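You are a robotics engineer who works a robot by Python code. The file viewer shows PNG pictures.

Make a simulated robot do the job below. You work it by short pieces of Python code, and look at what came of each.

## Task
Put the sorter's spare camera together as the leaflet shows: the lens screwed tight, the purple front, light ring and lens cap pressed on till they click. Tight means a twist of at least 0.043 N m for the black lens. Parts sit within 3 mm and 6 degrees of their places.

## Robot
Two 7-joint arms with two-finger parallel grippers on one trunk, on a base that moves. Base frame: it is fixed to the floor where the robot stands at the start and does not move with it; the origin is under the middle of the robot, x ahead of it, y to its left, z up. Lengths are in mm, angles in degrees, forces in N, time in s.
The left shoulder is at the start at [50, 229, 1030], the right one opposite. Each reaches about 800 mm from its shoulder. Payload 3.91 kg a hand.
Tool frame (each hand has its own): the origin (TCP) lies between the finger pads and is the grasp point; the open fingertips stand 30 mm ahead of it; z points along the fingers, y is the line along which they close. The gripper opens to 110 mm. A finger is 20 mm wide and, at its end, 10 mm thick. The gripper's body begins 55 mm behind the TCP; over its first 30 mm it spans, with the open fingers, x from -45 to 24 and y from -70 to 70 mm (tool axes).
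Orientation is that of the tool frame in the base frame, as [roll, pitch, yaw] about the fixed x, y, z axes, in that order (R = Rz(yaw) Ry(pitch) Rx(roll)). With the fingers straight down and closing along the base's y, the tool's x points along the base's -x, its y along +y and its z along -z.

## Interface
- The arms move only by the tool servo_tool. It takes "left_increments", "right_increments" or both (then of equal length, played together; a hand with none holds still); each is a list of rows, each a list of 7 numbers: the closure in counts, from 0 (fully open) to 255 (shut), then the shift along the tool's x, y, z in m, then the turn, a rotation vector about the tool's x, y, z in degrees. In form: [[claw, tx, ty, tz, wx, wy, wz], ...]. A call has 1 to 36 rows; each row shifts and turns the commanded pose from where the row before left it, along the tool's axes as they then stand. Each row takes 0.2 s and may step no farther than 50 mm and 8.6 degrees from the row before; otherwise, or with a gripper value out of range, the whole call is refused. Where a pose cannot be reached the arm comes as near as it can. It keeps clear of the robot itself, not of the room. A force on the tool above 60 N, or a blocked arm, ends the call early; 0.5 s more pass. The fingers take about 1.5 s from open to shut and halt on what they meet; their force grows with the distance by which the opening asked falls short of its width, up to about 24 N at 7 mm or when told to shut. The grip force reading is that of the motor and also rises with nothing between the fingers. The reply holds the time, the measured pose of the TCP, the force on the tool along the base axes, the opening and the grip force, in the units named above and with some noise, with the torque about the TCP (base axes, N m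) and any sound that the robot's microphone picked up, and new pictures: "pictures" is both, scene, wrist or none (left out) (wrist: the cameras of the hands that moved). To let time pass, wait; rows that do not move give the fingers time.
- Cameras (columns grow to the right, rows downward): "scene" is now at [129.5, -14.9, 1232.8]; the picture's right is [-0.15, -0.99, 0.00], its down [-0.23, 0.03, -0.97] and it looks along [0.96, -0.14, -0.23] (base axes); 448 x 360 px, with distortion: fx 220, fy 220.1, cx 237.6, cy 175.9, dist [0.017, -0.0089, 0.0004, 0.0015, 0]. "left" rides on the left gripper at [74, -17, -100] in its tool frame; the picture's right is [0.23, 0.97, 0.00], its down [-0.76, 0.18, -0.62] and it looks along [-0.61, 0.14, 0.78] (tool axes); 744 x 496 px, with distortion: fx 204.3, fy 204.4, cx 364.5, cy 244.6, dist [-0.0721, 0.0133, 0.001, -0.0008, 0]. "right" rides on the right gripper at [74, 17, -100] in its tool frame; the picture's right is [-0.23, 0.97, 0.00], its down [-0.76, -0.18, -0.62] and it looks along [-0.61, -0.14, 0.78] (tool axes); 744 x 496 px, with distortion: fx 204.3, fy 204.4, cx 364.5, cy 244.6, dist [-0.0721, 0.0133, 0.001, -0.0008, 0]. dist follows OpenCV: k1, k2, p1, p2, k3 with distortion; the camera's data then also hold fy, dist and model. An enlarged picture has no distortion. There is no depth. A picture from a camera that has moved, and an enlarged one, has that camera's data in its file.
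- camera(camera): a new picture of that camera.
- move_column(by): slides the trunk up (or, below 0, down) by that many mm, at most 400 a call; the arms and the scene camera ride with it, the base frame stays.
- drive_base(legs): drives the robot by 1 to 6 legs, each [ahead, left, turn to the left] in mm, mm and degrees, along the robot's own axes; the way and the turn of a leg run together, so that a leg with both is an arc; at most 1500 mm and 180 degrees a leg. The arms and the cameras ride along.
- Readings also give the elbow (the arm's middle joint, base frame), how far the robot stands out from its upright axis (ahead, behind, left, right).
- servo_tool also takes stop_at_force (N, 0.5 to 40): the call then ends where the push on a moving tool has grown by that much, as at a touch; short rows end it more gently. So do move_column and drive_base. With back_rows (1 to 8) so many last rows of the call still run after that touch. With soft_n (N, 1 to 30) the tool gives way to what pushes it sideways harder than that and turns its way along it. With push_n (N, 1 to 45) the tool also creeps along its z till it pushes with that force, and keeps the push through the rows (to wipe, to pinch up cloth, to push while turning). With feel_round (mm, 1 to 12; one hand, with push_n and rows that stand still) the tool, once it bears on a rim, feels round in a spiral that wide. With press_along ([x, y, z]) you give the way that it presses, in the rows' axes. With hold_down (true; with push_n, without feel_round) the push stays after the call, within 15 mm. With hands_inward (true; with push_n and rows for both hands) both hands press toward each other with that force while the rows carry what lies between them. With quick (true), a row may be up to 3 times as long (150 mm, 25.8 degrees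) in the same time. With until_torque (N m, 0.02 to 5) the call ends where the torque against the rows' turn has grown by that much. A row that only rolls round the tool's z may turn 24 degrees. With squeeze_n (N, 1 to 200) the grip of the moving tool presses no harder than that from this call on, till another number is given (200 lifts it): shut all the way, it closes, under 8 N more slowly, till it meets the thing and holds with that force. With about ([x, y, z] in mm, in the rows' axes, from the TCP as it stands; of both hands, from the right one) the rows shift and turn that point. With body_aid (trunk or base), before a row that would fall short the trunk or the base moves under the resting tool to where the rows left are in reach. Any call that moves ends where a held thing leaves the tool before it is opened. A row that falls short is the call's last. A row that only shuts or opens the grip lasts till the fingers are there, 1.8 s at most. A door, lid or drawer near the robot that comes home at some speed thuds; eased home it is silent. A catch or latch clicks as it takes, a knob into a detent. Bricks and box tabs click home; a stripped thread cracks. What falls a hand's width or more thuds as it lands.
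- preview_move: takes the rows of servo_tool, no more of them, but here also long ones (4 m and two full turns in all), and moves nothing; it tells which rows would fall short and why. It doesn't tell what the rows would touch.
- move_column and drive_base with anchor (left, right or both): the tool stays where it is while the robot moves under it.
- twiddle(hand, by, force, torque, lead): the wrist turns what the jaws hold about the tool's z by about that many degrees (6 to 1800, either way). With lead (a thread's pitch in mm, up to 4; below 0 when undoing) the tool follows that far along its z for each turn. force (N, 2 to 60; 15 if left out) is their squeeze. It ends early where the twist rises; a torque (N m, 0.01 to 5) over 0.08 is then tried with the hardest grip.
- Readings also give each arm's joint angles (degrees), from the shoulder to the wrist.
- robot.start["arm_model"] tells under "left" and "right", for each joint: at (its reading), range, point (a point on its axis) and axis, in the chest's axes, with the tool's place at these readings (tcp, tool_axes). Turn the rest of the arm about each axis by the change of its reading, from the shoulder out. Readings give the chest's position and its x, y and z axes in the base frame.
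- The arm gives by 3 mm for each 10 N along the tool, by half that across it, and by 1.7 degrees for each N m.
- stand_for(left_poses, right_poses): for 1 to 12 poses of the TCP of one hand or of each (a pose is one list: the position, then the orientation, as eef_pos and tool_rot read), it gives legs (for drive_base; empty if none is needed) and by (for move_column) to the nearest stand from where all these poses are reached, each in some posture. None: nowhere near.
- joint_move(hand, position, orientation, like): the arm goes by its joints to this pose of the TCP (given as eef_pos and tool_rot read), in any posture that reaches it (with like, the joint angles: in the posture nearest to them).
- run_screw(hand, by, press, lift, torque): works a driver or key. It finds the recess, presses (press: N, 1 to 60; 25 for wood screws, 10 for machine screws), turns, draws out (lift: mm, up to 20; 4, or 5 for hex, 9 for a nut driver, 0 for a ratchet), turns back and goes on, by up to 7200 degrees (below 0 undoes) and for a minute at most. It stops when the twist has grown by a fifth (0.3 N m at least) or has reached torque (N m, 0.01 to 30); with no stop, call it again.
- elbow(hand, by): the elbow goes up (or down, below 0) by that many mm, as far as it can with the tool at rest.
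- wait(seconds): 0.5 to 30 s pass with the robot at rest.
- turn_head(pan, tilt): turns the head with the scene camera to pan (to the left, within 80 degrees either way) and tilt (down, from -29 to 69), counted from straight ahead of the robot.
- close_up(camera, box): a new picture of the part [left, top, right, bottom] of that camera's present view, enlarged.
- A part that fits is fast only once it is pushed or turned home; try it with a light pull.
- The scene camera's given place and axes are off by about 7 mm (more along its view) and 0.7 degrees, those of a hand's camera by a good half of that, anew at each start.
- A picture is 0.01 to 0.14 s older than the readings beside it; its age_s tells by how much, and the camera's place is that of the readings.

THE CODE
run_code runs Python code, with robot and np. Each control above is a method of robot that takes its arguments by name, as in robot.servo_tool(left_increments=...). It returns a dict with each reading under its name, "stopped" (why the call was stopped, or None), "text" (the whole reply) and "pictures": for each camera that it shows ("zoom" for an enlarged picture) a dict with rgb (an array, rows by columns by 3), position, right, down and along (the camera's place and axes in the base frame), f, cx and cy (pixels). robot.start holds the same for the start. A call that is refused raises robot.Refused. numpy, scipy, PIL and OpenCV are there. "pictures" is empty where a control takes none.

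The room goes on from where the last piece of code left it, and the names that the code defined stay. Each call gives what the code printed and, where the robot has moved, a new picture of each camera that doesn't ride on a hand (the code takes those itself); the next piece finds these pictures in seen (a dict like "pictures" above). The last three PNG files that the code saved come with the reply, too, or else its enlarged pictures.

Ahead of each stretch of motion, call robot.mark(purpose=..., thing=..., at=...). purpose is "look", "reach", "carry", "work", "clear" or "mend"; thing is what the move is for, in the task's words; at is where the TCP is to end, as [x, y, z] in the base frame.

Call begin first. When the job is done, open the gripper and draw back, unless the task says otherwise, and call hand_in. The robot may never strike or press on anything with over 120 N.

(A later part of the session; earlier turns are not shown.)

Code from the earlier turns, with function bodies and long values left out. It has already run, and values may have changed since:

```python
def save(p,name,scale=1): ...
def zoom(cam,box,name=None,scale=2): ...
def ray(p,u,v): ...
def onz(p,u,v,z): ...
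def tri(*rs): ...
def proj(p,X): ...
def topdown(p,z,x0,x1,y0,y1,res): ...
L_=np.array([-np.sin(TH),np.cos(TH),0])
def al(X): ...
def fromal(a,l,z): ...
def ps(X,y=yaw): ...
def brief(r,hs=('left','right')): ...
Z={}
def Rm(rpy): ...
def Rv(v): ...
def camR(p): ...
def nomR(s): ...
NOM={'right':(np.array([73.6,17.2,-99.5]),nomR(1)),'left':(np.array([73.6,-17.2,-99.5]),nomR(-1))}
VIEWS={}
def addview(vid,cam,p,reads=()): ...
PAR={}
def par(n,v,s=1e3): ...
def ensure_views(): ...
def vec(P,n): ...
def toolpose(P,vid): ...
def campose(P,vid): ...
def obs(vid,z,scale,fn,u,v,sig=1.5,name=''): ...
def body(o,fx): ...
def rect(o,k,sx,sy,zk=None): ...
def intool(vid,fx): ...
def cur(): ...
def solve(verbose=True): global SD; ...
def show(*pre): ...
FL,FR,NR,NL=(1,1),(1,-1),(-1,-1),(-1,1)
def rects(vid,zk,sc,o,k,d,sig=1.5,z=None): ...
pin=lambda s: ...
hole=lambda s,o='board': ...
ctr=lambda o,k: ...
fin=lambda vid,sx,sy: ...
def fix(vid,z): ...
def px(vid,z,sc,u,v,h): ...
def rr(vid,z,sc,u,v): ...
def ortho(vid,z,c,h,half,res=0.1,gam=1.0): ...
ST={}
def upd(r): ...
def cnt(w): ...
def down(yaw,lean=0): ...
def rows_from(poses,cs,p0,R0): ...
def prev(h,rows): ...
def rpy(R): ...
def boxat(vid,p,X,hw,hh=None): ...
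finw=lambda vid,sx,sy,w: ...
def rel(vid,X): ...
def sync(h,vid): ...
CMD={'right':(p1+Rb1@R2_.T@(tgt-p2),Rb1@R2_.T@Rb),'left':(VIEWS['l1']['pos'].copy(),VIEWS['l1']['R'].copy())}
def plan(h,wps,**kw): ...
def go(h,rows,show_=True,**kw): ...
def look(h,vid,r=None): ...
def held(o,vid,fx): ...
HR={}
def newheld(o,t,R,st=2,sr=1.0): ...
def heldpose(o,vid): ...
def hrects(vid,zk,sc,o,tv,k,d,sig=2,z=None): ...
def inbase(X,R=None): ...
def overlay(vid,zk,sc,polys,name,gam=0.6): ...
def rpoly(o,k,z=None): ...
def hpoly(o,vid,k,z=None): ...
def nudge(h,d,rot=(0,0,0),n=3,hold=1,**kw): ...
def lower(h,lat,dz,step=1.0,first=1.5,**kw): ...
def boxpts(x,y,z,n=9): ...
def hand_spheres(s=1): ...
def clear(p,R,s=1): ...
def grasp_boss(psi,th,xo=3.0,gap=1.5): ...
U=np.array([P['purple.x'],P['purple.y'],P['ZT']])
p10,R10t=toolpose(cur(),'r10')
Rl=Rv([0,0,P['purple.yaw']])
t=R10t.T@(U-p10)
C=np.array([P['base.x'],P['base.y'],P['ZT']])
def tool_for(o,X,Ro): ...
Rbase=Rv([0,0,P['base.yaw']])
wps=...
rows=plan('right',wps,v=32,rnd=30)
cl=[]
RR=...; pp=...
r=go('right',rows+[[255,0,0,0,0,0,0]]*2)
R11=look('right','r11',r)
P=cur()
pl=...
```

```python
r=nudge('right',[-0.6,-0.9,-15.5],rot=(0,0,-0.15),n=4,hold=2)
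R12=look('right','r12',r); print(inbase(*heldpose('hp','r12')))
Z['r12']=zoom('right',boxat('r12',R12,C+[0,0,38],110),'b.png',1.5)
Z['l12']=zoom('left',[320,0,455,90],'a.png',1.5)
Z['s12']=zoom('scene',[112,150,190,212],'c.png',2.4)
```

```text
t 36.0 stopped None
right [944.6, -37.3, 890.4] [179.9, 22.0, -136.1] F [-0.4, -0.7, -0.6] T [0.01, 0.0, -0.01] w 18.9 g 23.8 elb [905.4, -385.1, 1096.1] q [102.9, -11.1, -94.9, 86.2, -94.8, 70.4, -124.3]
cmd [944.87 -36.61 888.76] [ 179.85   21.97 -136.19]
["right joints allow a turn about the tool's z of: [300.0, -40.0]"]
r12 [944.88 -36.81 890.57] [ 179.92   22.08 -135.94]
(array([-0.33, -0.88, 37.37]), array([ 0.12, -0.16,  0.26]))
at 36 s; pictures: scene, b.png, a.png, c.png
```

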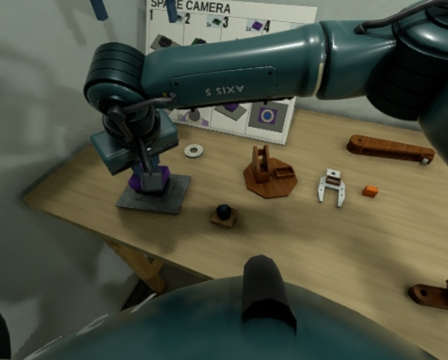

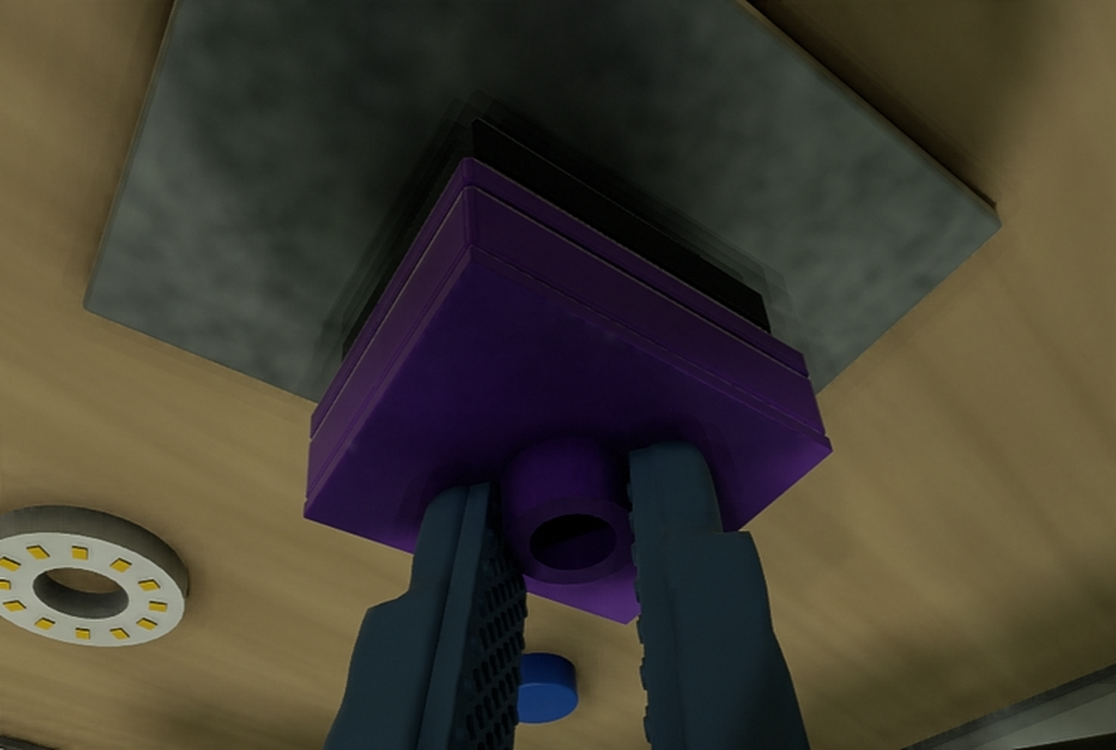

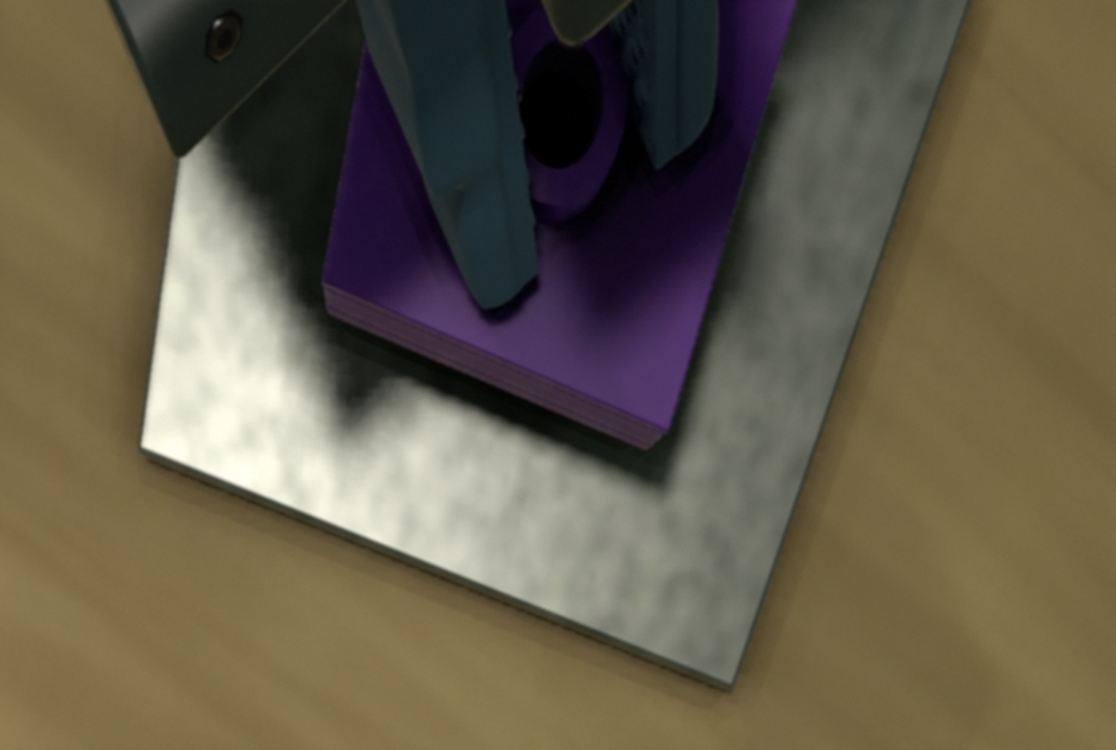

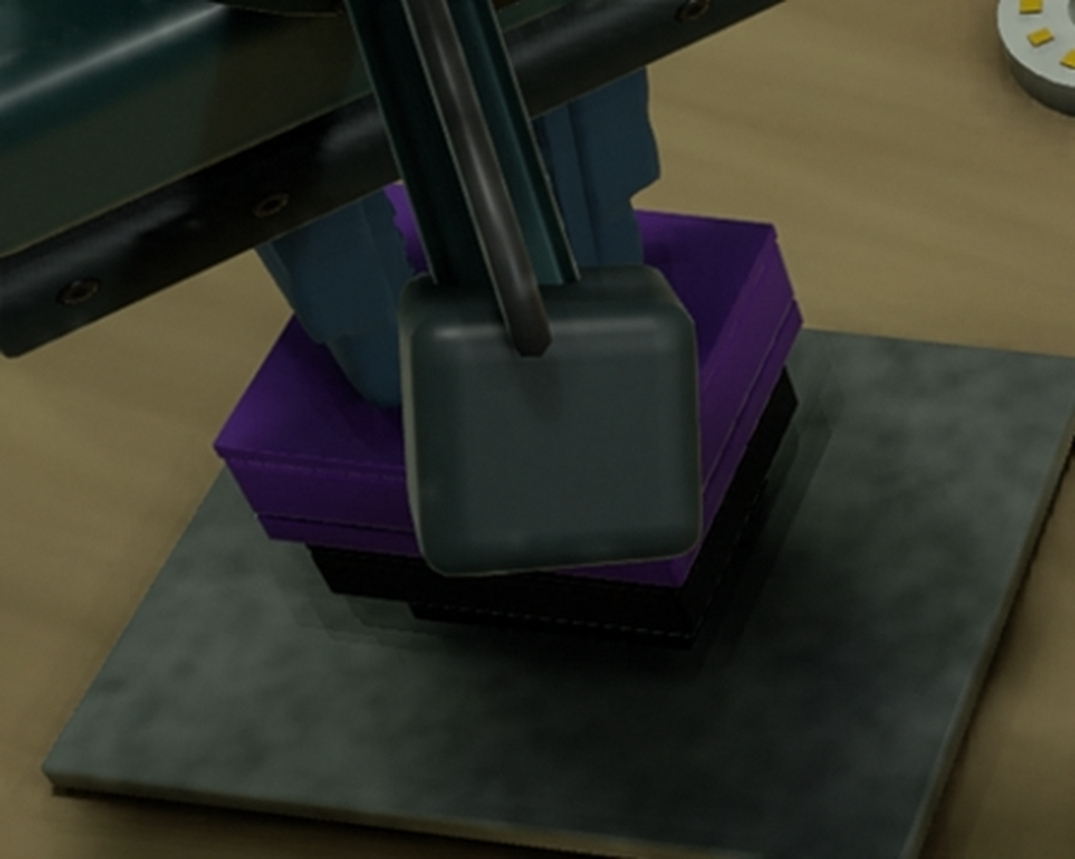

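```python
hrects('l1','l12',1.5,'hp','r12','lid',{FR:(323,281),FL:(668,429)},2)
hrects('s5','s12',2.4,'hp','r12','lid',{NL:(214,445),FR:(773,224)},2)
hrects('r12','r12',1.5,'hp','r12','lid',{NL:(833,450),FR:(304,517),FL:(627,624)},2)
rects('r12','r12',1.5,'base','plate',{FR:(82,307),NL:(1001,224)},3)
solve(); show('hp','r12'); print(inbase(*heldpose('hp','r12')))
```

```text
rms 0.64508273679617 []
hp.t0=13.51(0.30)  hp.r0=-0.06(0.29)  hp.t1=0.01(0.17)  hp.r1=-0.06(0.40)  hp.t2=52.30(0.55)  hp.r2=-0.17(0.14)
r12.t0=0.17(0.24)  r12.r0=0.01(0.04)  r12.t1=0.15(0.25)  r12.r1=-0.00(0.04)  r12.t2=-0.11(0.28)  r12.r2=-0.00(0.04)
(array([-0.08, -0.64, 37.24]), array([ 0.08, -0.18,  0.23]))
at 36 s; pictures: none, as the robot has not moved
```

```python
r=lower('right',(0.1,0.45),15,step=1.2,stop_at_force=4)
R13=look('right','r13',r); print(inbase(*heldpose('hp','r13')))
Z['r13']=zoom('right',boxat('r13',R13,C+[0,0,38],110),'b.png',1.5)
Z['l13']=zoom('left',[320,0,455,90],'a.png',1.5)
```

```text
t 38.6 stopped stopped in row 10 (right hand): the force on the tool changed by as much as was asked; the commanded pose now lies on the row's line, as far along as the tool got
right [945.9, -35.7, 881.9] [179.8, 22.0, -136.1] F [-0.1, -1.0, -2.0] T [0.05, -0.02, 0.03] w 18.9 g 23.6 elb [903.4, -383.4, 1090.9] q [102.2, -11.3, -95.7, 86.1, -95.5, 69.7, -123.9]
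cmd [945.9 -35.7 881.9] [ 179.8   22.  -136.1]
["right joints allow a turn about the tool's z of: [300.0, -40.0]", 'heard: snap', "stopped in row 10 (right hand): the force on the tool changed by as much as was asked; the commanded pose now lies on the row's line, as far along as the tool got"]
r13 [946.04 -36.13 881.51] [ 179.85   21.91 -136.07]
(array([ 0.73, -0.14, 28.26]), array([-0.  , -0.02,  0.13]))
at 39 s; pictures: scene, b.png, a.png
```

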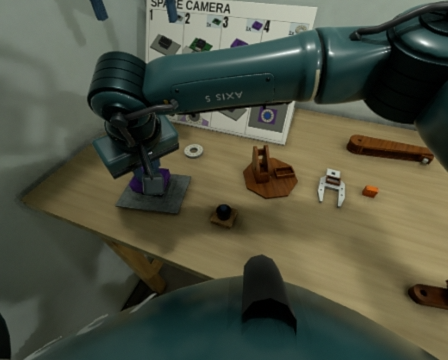

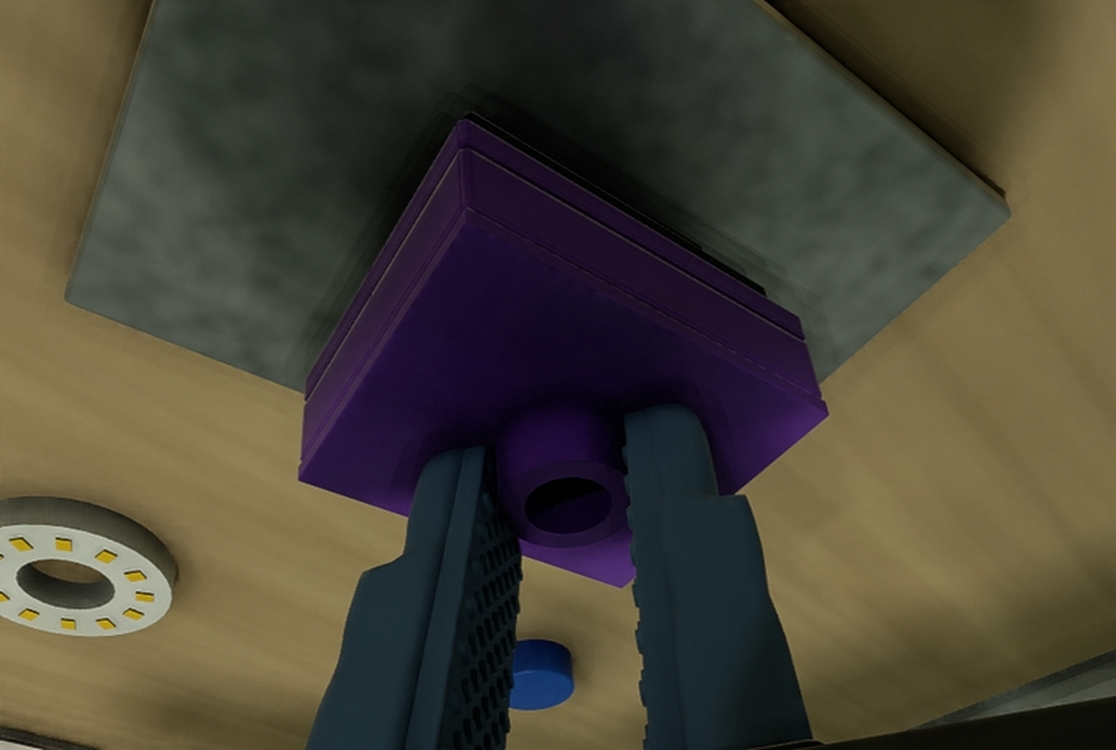

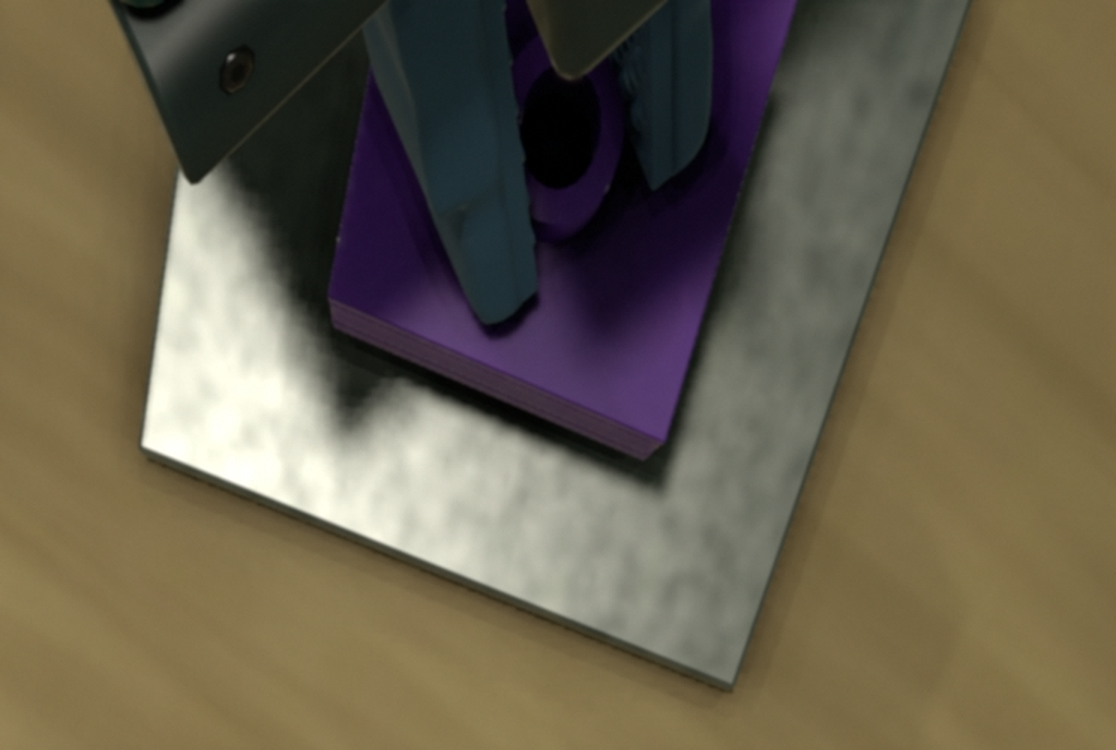

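```python
robot.mark(purpose='work',thing='purple front',at=list(map(float,CMD['right'][0]-[0,0,1])))
r=nudge('right',[0,0,-4.5],n=3,hold=2)
R14=look('right','r14',r); print(inbase(*heldpose('hp','r14')))
```

```text
t 39.7 stopped None
right [945.8, -35.7, 881.9] [179.9, 22.3, -136.2] F [2.9, -0.8, 7.0] T [0.01, -0.04, -0.02] w 18.9 g 24.0 elb [903.4, -383.4, 1090.9] q [102.2, -11.3, -95.8, 86.3, -95.9, 69.5, -123.7]
cmd [945.9 -35.7 877.4] [ 179.8   22.  -136.1]
["right joints allow a turn about the tool's z of: [300.0, -40.0]"]
r14 [945.35 -36.36 881.05] [ 179.97   22.21 -136.1 ]
(array([ 0.32, -0.28, 27.84]), array([ 0.15, -0.3 ,  0.05]))
at 40 s; pictures: scene
```

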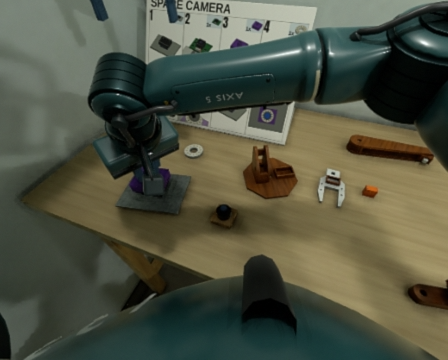

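```python
r=nudge('right',[0,0,5.6],n=3,hold=2)
R15=look('right','r15',r); print(inbase(*heldpose('hp','r15')))
Z['l15']=zoom('left',[320,0,455,90],'a.png',1.5)
```

```text
t 40.8 stopped None
right [945.9, -35.7, 881.9] [179.9, 22.0, -136.1] F [-0.7, -0.6, -2.5] T [-0.01, -0.04, 0.01] w 18.9 g 23.8 elb [903.4, -383.4, 1090.9] q [102.2, -11.3, -95.7, 86.1, -95.6, 69.7, -123.9]
cmd [945.9 -35.7 883. ] [ 179.8   22.  -136.1]
["right joints allow a turn about the tool's z of: [300.0, -40.0]"]
r15 [945.95 -36.36 881.28] [ 179.93   21.98 -135.94]
(array([ 0.73, -0.37, 28.04]), array([-0.  , -0.11,  0.23]))
at 41 s; pictures: scene, a.png
```

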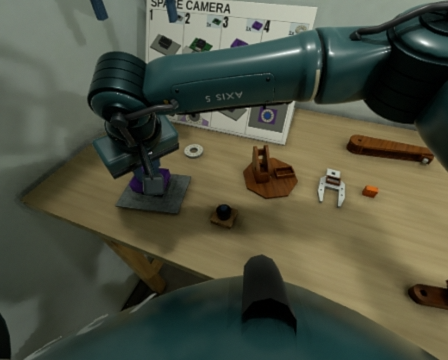

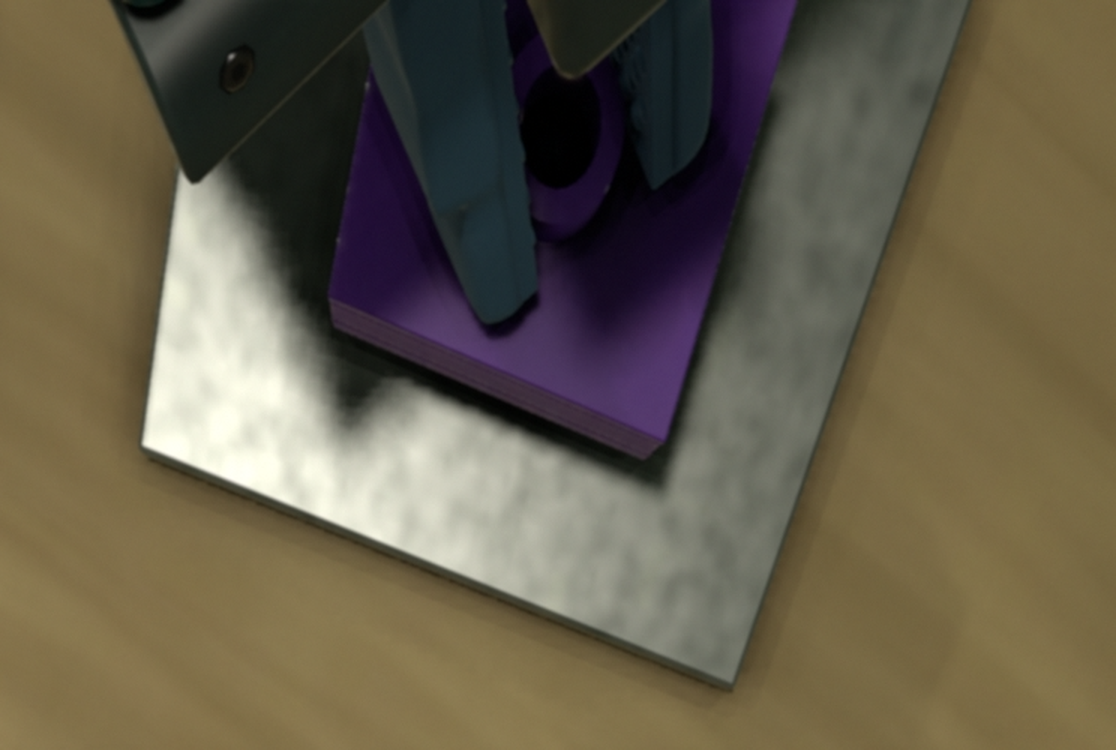

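```python
P=cur(); C=np.array([P['base.x'],P['base.y'],P['ZT']])
def simcam(h,p,R,base):
    t,Rn=NOM[h]; Rc_=R@Rn; q=dict(base); q.update(position=p+R@t,right=Rc_[:,0],down=Rc_[:,1],along=Rc_[:,2]); return q
pts=[C+[0,0,60],C+[0,0,100],[P['ring.x'],P['ring.y'],805],[P['cap.x'],P['cap.y'],805],[P['lens.x'],P['lens.y'],820]]
for pp,yw,ln in [((900,-380,960),44,22),((900,-380,990),30,22),((920,-380,990),20,22),((950,-380,1000),30,22),((950,-380,1000),44,22)]:
    q=simcam('right',np.array(pp,float),down(yw,ln),R11); print(pp,yw,q['position'],(proj(q,pts)*1.5).round().tolist())
```

```text
(900, -380, 960) 44 [ 812.15 -440.92 1024.68] [[749.0, 370.0], [762.0, 398.0], [637.0, 371.0], [686.0, 384.0], [706.0, 279.0]]
(900, -380, 990) 30 [ 800.02 -417.86 1054.68] [[809.0, 314.0], [827.0, 342.0], [685.0, 335.0], [745.0, 344.0], [734.0, 220.0]]
(920, -380, 990) 20 [ 814.97 -399.93 1054.68] [[887.0, 262.0], [916.0, 292.0], [734.0, 305.0], [807.0, 309.0], [779.0, 160.0]]
(950, -380, 1000) 30 [ 850.02 -417.86 1064.68] [[848.0, 277.0], [871.0, 306.0], [706.0, 308.0], [768.0, 321.0], [775.0, 161.0]]
(950, -380, 1000) 44 [ 862.15 -440.92 1064.68] [[774.0, 324.0], [789.0, 351.0], [655.0, 333.0], [703.0, 351.0], [736.0, 214.0]]
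at 41 s; pictures: none, as the robot has not moved
```

```python
dv=-90*L_
park=np.array([950,-385,1000.])-dv
robot.mark(purpose='clear',thing='purple front',at=list(map(float,park)))
c=cnt(32)
r=go('right',[[c]+list(map(float,CMD['right'][1].T@np.array([0,0,-0.0011])))+[0,0,0],[c,0,0,0,0,0,0]],show_=False); print(r['right_gripper_width'])
p,R=CMD['right']
rows=plan('right',[(p+[-6,-6,55],None),(park,down(36,22))],v=36,rnd=30); print(len(rows))
r=go('right',rows)
Z['s16']=zoom('scene',[112,150,190,212],'a.png',2.4)
Z['l16']=zoom('left',[320,0,455,90],'b.png',1.5)
```

```text
31.8
11
t 44.3 stopped None
right [973.6, -299.3, 999.9] [180.0, 22.1, -144.0] F [-0.7, 0.2, 0.1] T [0.01, -0.02, -0.02] w 31.8 g 0.2 elb [854.5, -631.5, 1125.1] q [111.4, 36.3, -85.0, 115.3, -82.2, 82.3, -135.0]
cmd [ 974.51 -298.4  1000.  ] [-180.   22. -144.]
["right joints allow a turn about the tool's z of: [310.0, -30.0]"]
at 44 s; pictures: scene, a.png, b.png
```

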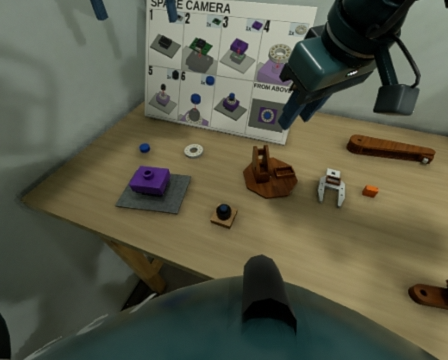

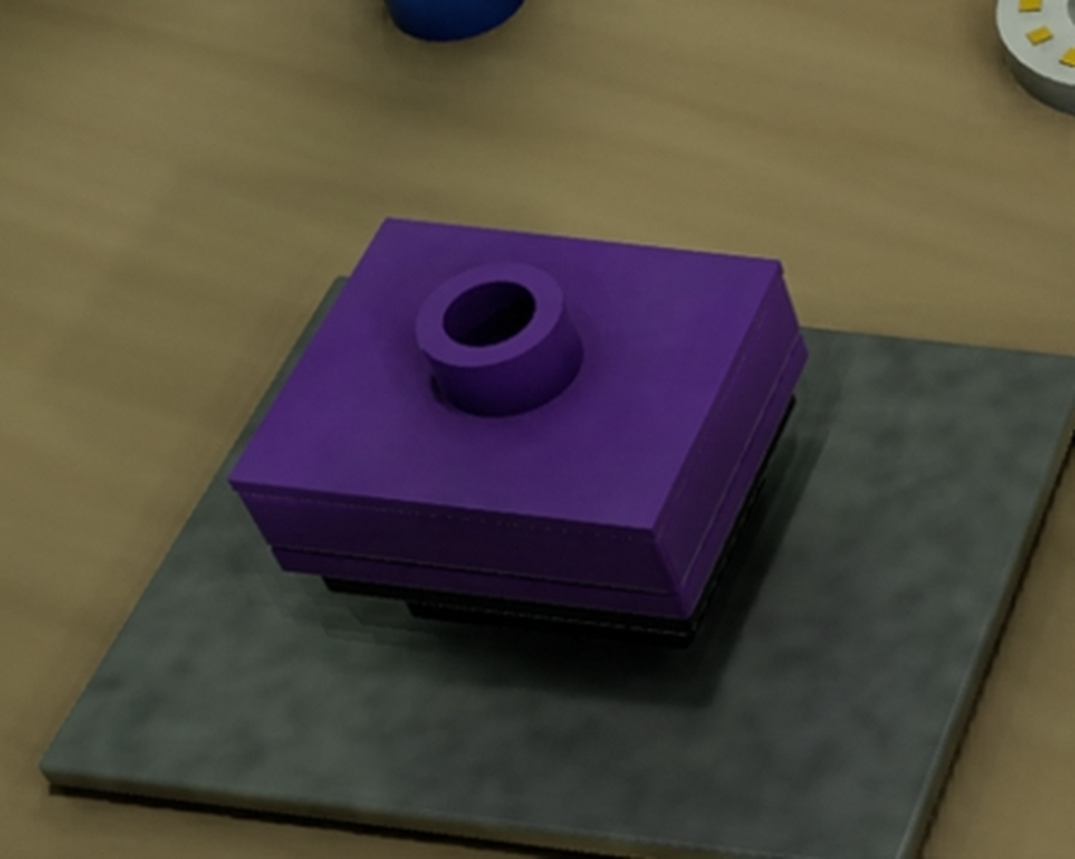

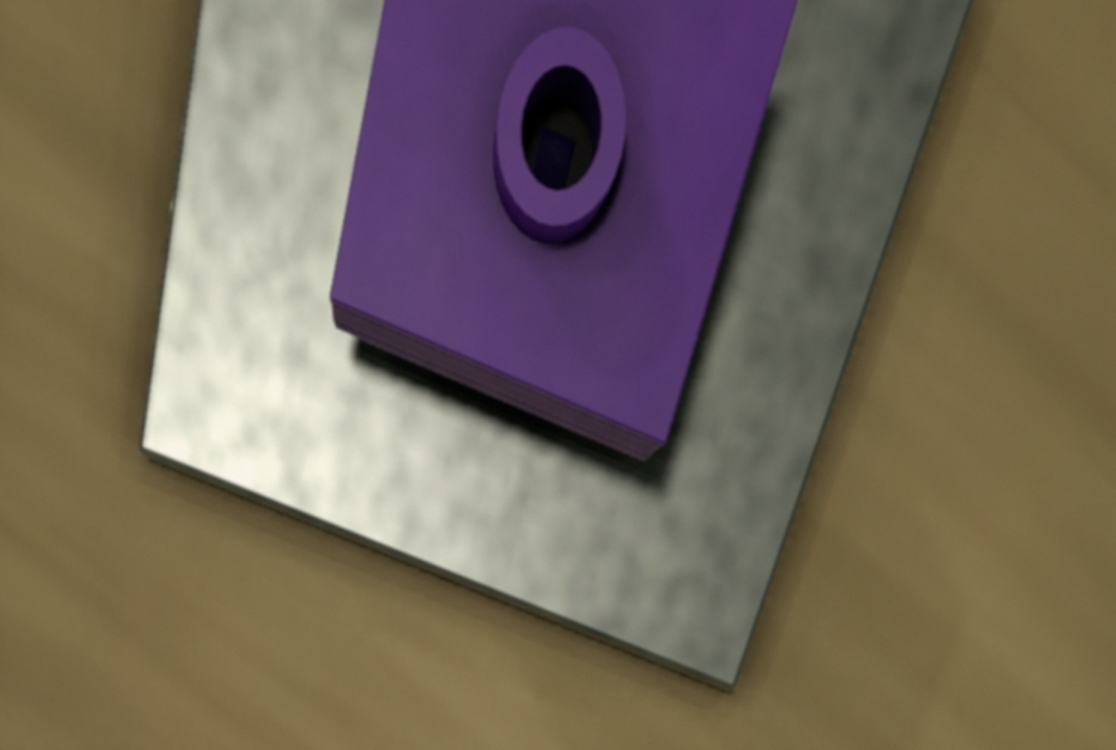

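```python
for k,v in [('x',P['base.x']),('y',P['base.y']),('yaw',P['base.yaw'])]: par('on.'+k,v,1.0)
par('on.z',28,1)
def onrect(sx,sy,top=True): return body('on',lambda P:(sx*P['lid.dx']/2,sy*P['lid.dy']/2,P['on.z']+(P['lid.z'] if top else 0)))
onboss=body('on',lambda P:(0,0,P['on.z']+P['boss.z']))
def onrects(vid,zk,sc,d,sig=2):
    for c,(u,v) in d.items(): obs(vid,Z[zk],sc,onrect(*c),u,v,sig,f'on{c}')
addview('s16','scene',Z['s16']); addview('l16','left',Z['l16']); ensure_views()
onrects('s16','s16',2.4,{FL:(386,218),FR:(779,260),NR:(652,529),NL:(228,481)}); obs('s16',Z['s16'],2.4,onboss,489,314,2,'boss')
rects('s16','s16',2.4,'base','plate',{NL:(39,767),FL:(336,277)},3)
onrects('l16','l16',1.5,{FR:(331,297),FL:(666,441)}); obs('l16',Z['l16'],1.5,onboss,561,128,2,'boss')
rects('l16','l16',1.5,'base','plate',{FR:(142,447),FL:(733,685)},2)
solve(); show('on','base')
robot.mark(purpose='reach',thing='light ring',at=[float(P['ring.x']),float(P['ring.y']),831.])
h=np.radians(-0.4); leg=[float(dv[0]*np.cos(h)+dv[1]*np.sin(h)),float(-dv[0]*np.sin(h)+dv[1]*np.cos(h)),0]
r=robot.drive_base(legs=[leg]); upd(r); print(r['text'])
S17=r['pictures']['scene']; addview('s17','scene',S17)
L17=look('left','l17',r); R17=look('right','r17',r)
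sync('left','l17'); sync('right','r17'); CMD['left']=(ST['left']['pos'].copy(),ST['left']['R'].copy()); CMD['right']=(ST['right']['pos'].copy(),ST['right']['R'].copy())
save(R17,'a.png',1.5); save(L17,'b.png',1.5)
```

```text
rms 0.6368626090750762 []
on.x=950.40(0.34)  on.y=-30.80(0.32)  on.yaw=-3.42(0.19)  on.z=28.41(0.51)
base.x=950.20(0.29)  base.y=-30.99(0.22)  base.yaw=-3.49(0.07)
time: 46.0
left_eef_pos: [1077.6, -114.4, 1103.9]
left_tool_rot: [180.0, 0.0, 179.6]
left_ft_force: [0.3, -0.6, -0.1]
left_wrist_torque: [-0.01, 0.0, 0.0]
left_gripper_width: 109.9
left_grasp_force: 0.1
left_joint angles: [117.3, 26.1, -87.3, 57.1, -76.3, 115.3, -145.2]
left_elbow: [844.6, 27.1, 1158.0]
right_eef_pos: [949.2, -385.8, 999.7]
right_tool_rot: [180.0, 22.0, -144.2]
right_ft_force: [-0.2, 1.2, 0.7]
right_wrist_torque: [0.0, -0.03, 0.04]
right_gripper_width: 31.8
right_grasp_force: 0.1
right_joint angles: [111.4, 36.1, -85.1, 115.2, -82.3, 82.4, -134.9]
right_elbow: [827.1, -719.2, 1124.2]
trunk travel left (down, up): [-249.0, 254.0]
robot x, y, heading: [535.7, -319.9, -0.5]
stands out: [585.0, 295.0, 410.0, 455.0]
chest position: [537.3, -320.4, 1028.2]
chest axes: [[1.0, -0.0091, 0.0001], [0.0091, 1.0, 0.0002], [-0.0001, -0.0002, 1.0]]
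head pan, tilt: [4.9, 48.0]
l17 [1076.81 -113.82 1103.5 ] [-180.     -0.    179.58]
r17 [ 949.77 -386.74 1000.03] [-179.94   22.02 -144.01]
at 46 s; pictures: scene, a.png, b.png
```

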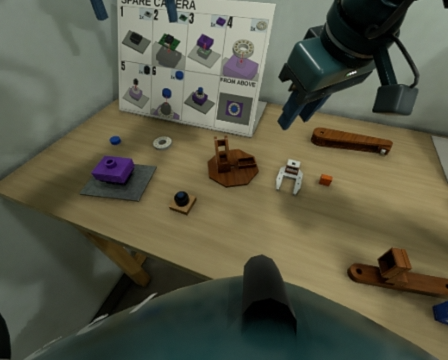

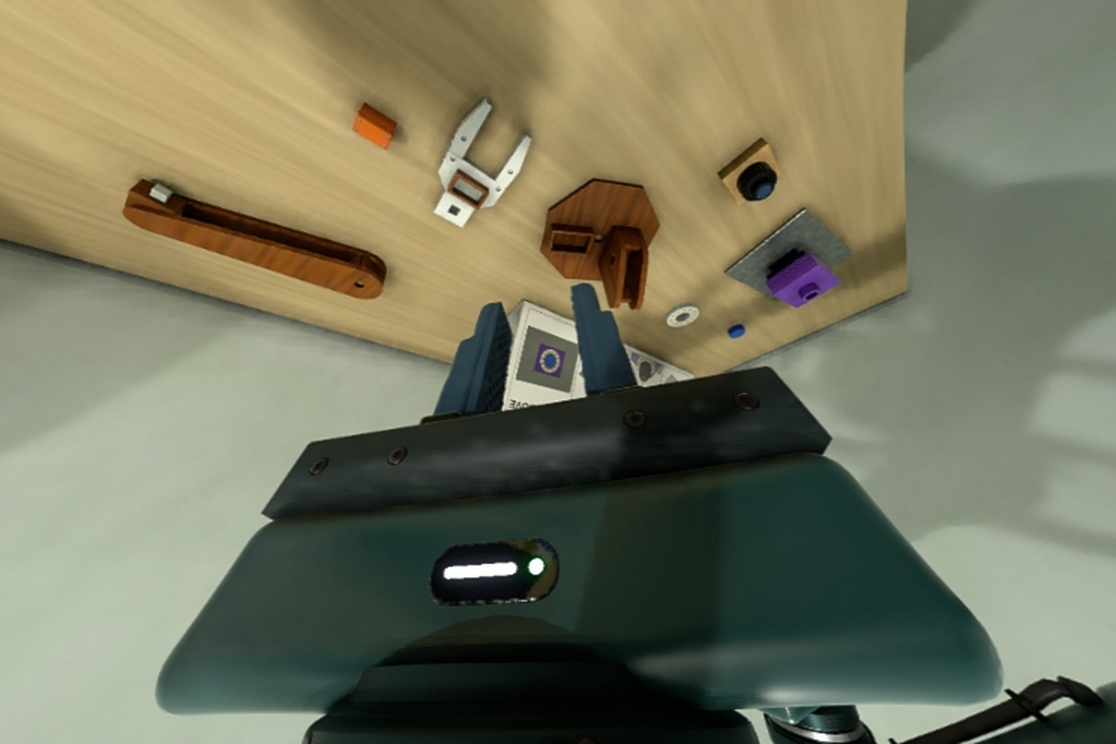

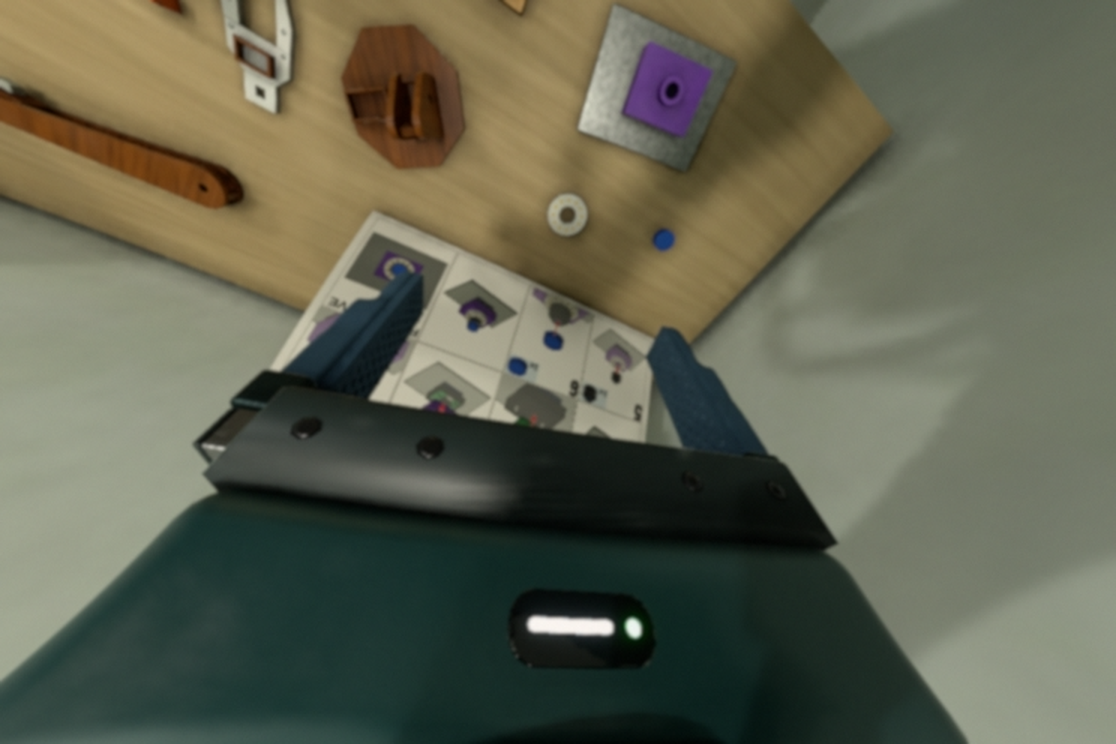

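```python
ensure_views()
Z['s17']=zoom('scene',[76,144,160,211],'a.png',2.4)
Z['r17']=zoom('right',[465,130,585,210],'b.png',1.5)
Z['l17']=zoom('left',[345,0,525,175],'c.png',1.5)
```

```text
at 46 s; pictures: a.png, b.png, c.png
```

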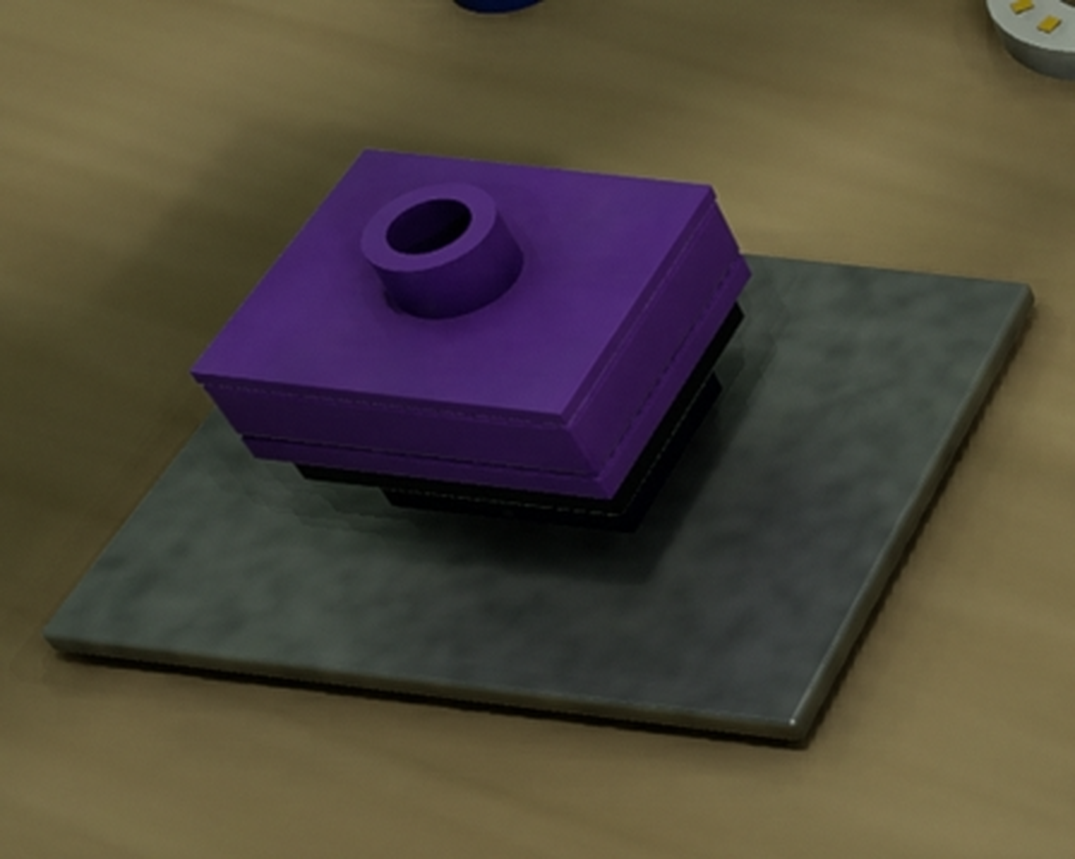

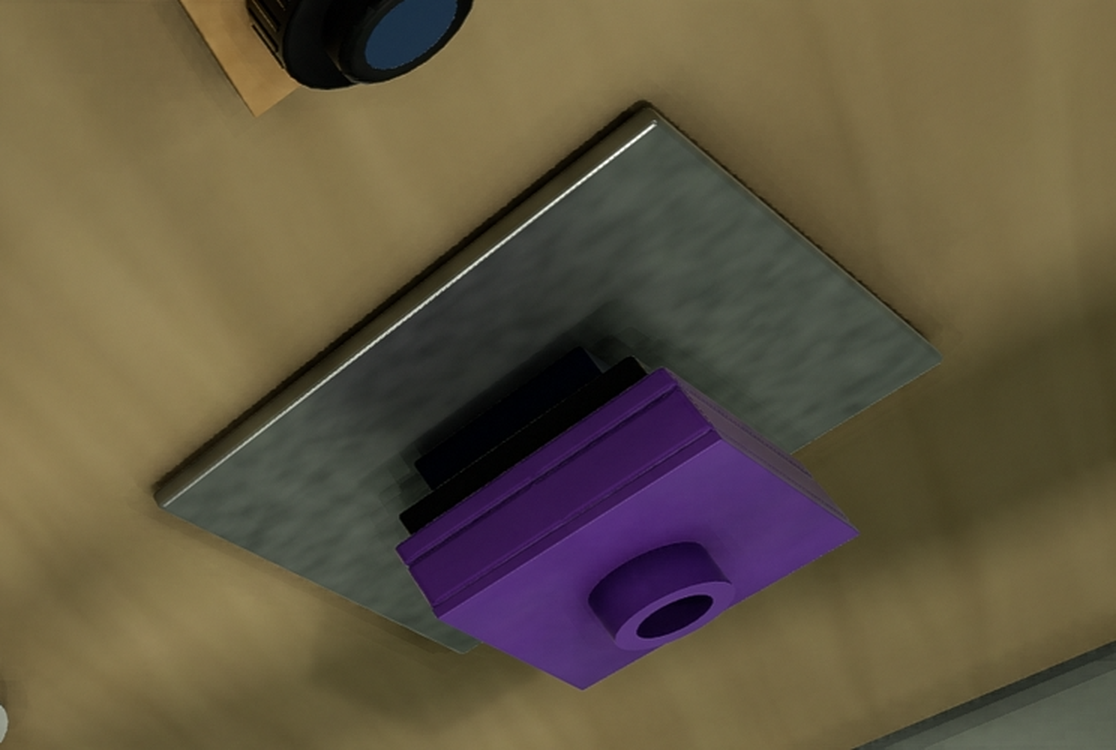

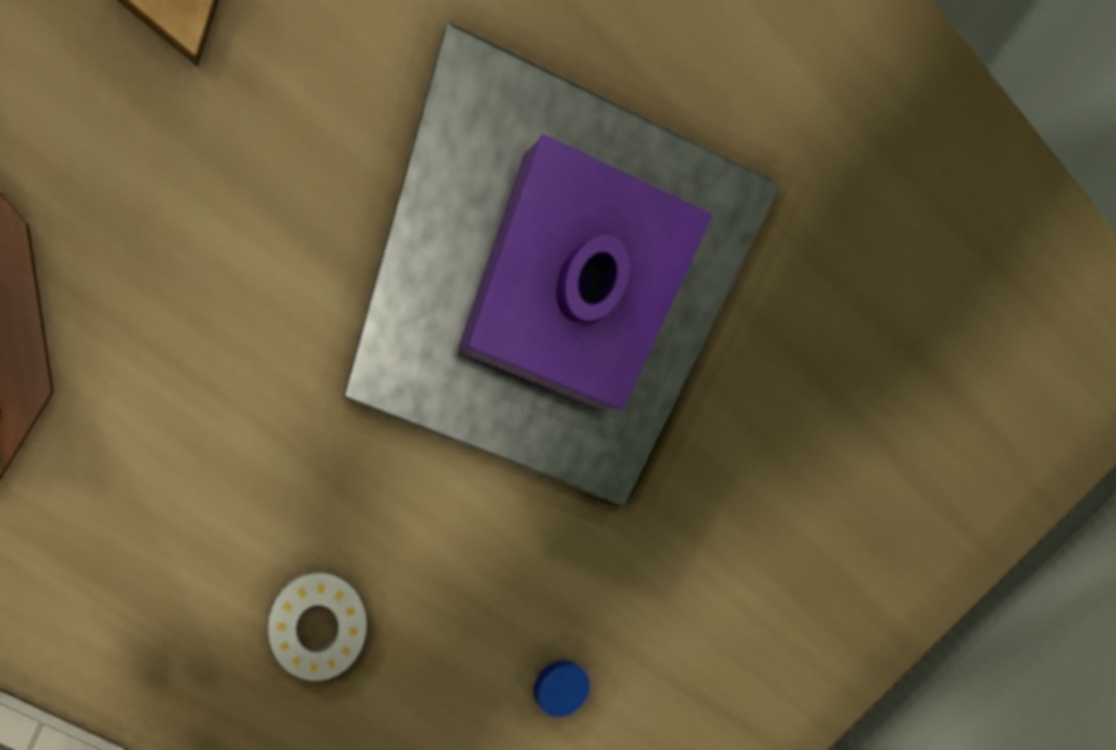

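```python
onrects('s17','s17',2.4,{FL:(364,150),FR:(710,185),NR:(562,415),NL:(190,373)}); obs('s17',Z['s17'],2.4,onboss,429,226,2,'boss')
rects('s17','s17',2.4,'base','plate',{NL:(42,636),FR:(1030,285),NR:(797,727)},4)
onrects('r17','r17',1.5,{FL:(582,689),FR:(439,618),NR:(720,439),NL:(859,534)}); obs('r17',Z['r17'],1.5,onboss,675,616,2,'boss')
rects('r17','r17',1.5,'base','plate',{NL:(942,361),FR:(161,507),NR:(656,121),FL:(465,655)},3); rects('r17','r17',1.5,'lens','hold',{FL:(256,117)})
onrects('l17','l17',1.5,{NR:(543,135),NL:(712,213),FL:(623,409),FR:(468,346)},1.5); obs('l17',Z['l17'],1.5,onboss,597,277,1.5,'boss')
rects('l17','l17',1.5,'base','plate',{NR:(449,23),NL:(779,184),FL:(623,504),FR:(346,396)},2)
obs('l17',Z['l17'],1.5,ctr('ring','ringt.z'),317,627,1.5,'ring'); obs('l17',Z['l17'],1.5,ctr('cap','capt.z'),564,689,2,'cap')
solve(); show('left','on','base','ring','cap','ZT','lens','s17','r17','l17')
P=cur()
def led_angle(vid,zk,c,h):
    im=ortho(vid,Z[zk],c,h,25,0.1).astype(float); m=(im[...,0]-im[...,2])/(im.sum(2)+1)>0.3
    ii,jj=np.nonzero(m); x=25-ii*.1; y=25-jj*.1; k=(np.hypot(x,y)>13)&(np.hypot(x,y)<21); x,y=x[k],y[k]
    return np.degrees(np.angle(np.exp(12j*np.arctan2(y,x)).sum()))/12,x.mean(),y.mean(),k.sum()
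print(led_angle('s1','s_ring',(P['ring.x'],P['ring.y']),8.5),led_angle('r1','r_ring',(P['ring.x'],P['ring.y']),8.5))
z=zoom('scene',[212,92,257,128],'a.png',2)
```

```text
rms 0.6374479371605669 []
left.t0=0.49(0.27)  left.r0=0.09(0.10)  left.t1=0.99(0.36)  left.r1=0.15(0.06)  left.t2=4.78(0.49)  left.r2=-0.01(0.06)
on.x=950.29(0.29)  on.y=-30.83(0.28)  on.yaw=-3.42(0.13)  on.z=28.37(0.40)
base.x=950.20(0.28)  base.y=-30.98(0.22)  base.yaw=-3.50(0.07)
ring.x=1080.40(0.37)  ring.y=-86.54(0.27)  ring.yaw=0.00(1000.00)  ringt.z=8.27(0.44)
cap.x=1079.86(0.54)  cap.y=39.35(0.53)  cap.yaw=-0.00(1000.00)  capt.z=10.70(0.67)
ZT=799.67(0.46)
lens.x=898.30(0.27)  lens.y=-184.79(0.22)  lens.yaw=-15.85(0.13)
s17.t0=0.08(0.41)  s17.r0=-0.00(0.04)  s17.t1=0.02(0.40)  s17.r1=0.00(0.04)  s17.t2=-0.09(0.42)  s17.r2=-0.00(0.04)
r17.t0=0.22(0.29)  r17.r0=0.01(0.04)  r17.t1=0.05(0.34)  r17.r1=-0.00(0.04)  r17.t2=0.18(0.34)  r17.r2=-0.01(0.04)
l17.t0=0.31(0.30)  l17.r0=0.01(0.04)  l17.t1=0.09(0.30)  l17.r1=-0.01(0.04)  l17.t2=0.26(0.39)  l17.r2=-0.01(0.04)
(np.float64(9.131208090628785), np.float64(0.10322936032500052), np.float64(0.1607519107622376), np.int64(14523)) (np.float64(9.07576653046691), np.float64(-0.04022737210319195), np.float64(-0.19207841422533276), np.int64(13722))
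at 46 s; pictures: a.png
```

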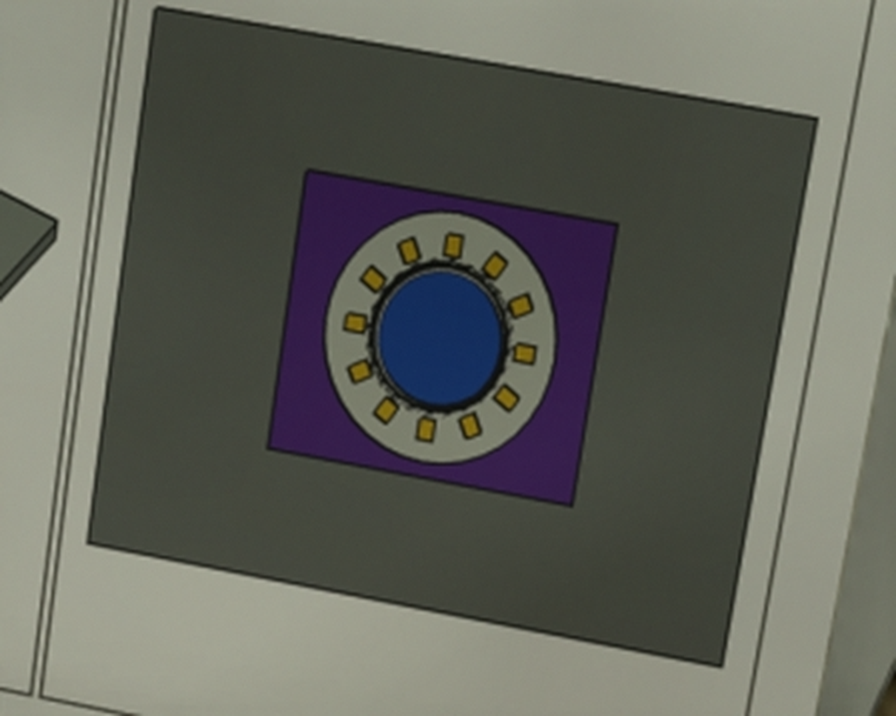

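```python
G=np.array([P['ring.x'],P['ring.y'],P['ZT']]); Rr=down(9.1)
robot.mark(purpose='reach',thing='light ring',at=list(map(float,G+[0,0,31.5])))
rows=plan('left',[(G+[0,0,120],Rr),(G+[0,0,60],Rr)],w=62,v=32,gspan=(0,.8)); print(len(rows)); prev('left',rows)
r=go('left',rows+[[rows[-1][0],0,0,0,0,0,0]])
L18=look('left','l18',r); save(L18,'a.png',1.5)
Z['l18']=zoom('left',boxat('l18',L18,G+[0,0,15],85),'b.png',1.5)
print(al(np.array(r['left_elbow'])))
```

```text
10
every row is in reach
t 48.3 stopped None
left [1079.5, -88.9, 859.1] [-180.0, 0.0, -170.8] F [0.1, -0.1, -0.5] T [0.02, 0.02, -0.01] w 62.2 g 0.0 elb [837.0, 91.2, 1064.0] q [99.0, 40.2, -100.3, 81.1, -82.6, 86.6, -130.3]
cmd [1080.4   -86.54  859.67] [-180.     0.  -170.9]
["left joints allow a turn about the tool's z of: [40.0, -300.0]"]
l18 [1079.28  -89.24  858.87] [ 179.96    0.02 -170.88]
[ 780.54  315.65 1064.  ]
at 48 s; pictures: scene, a.png, b.png
```

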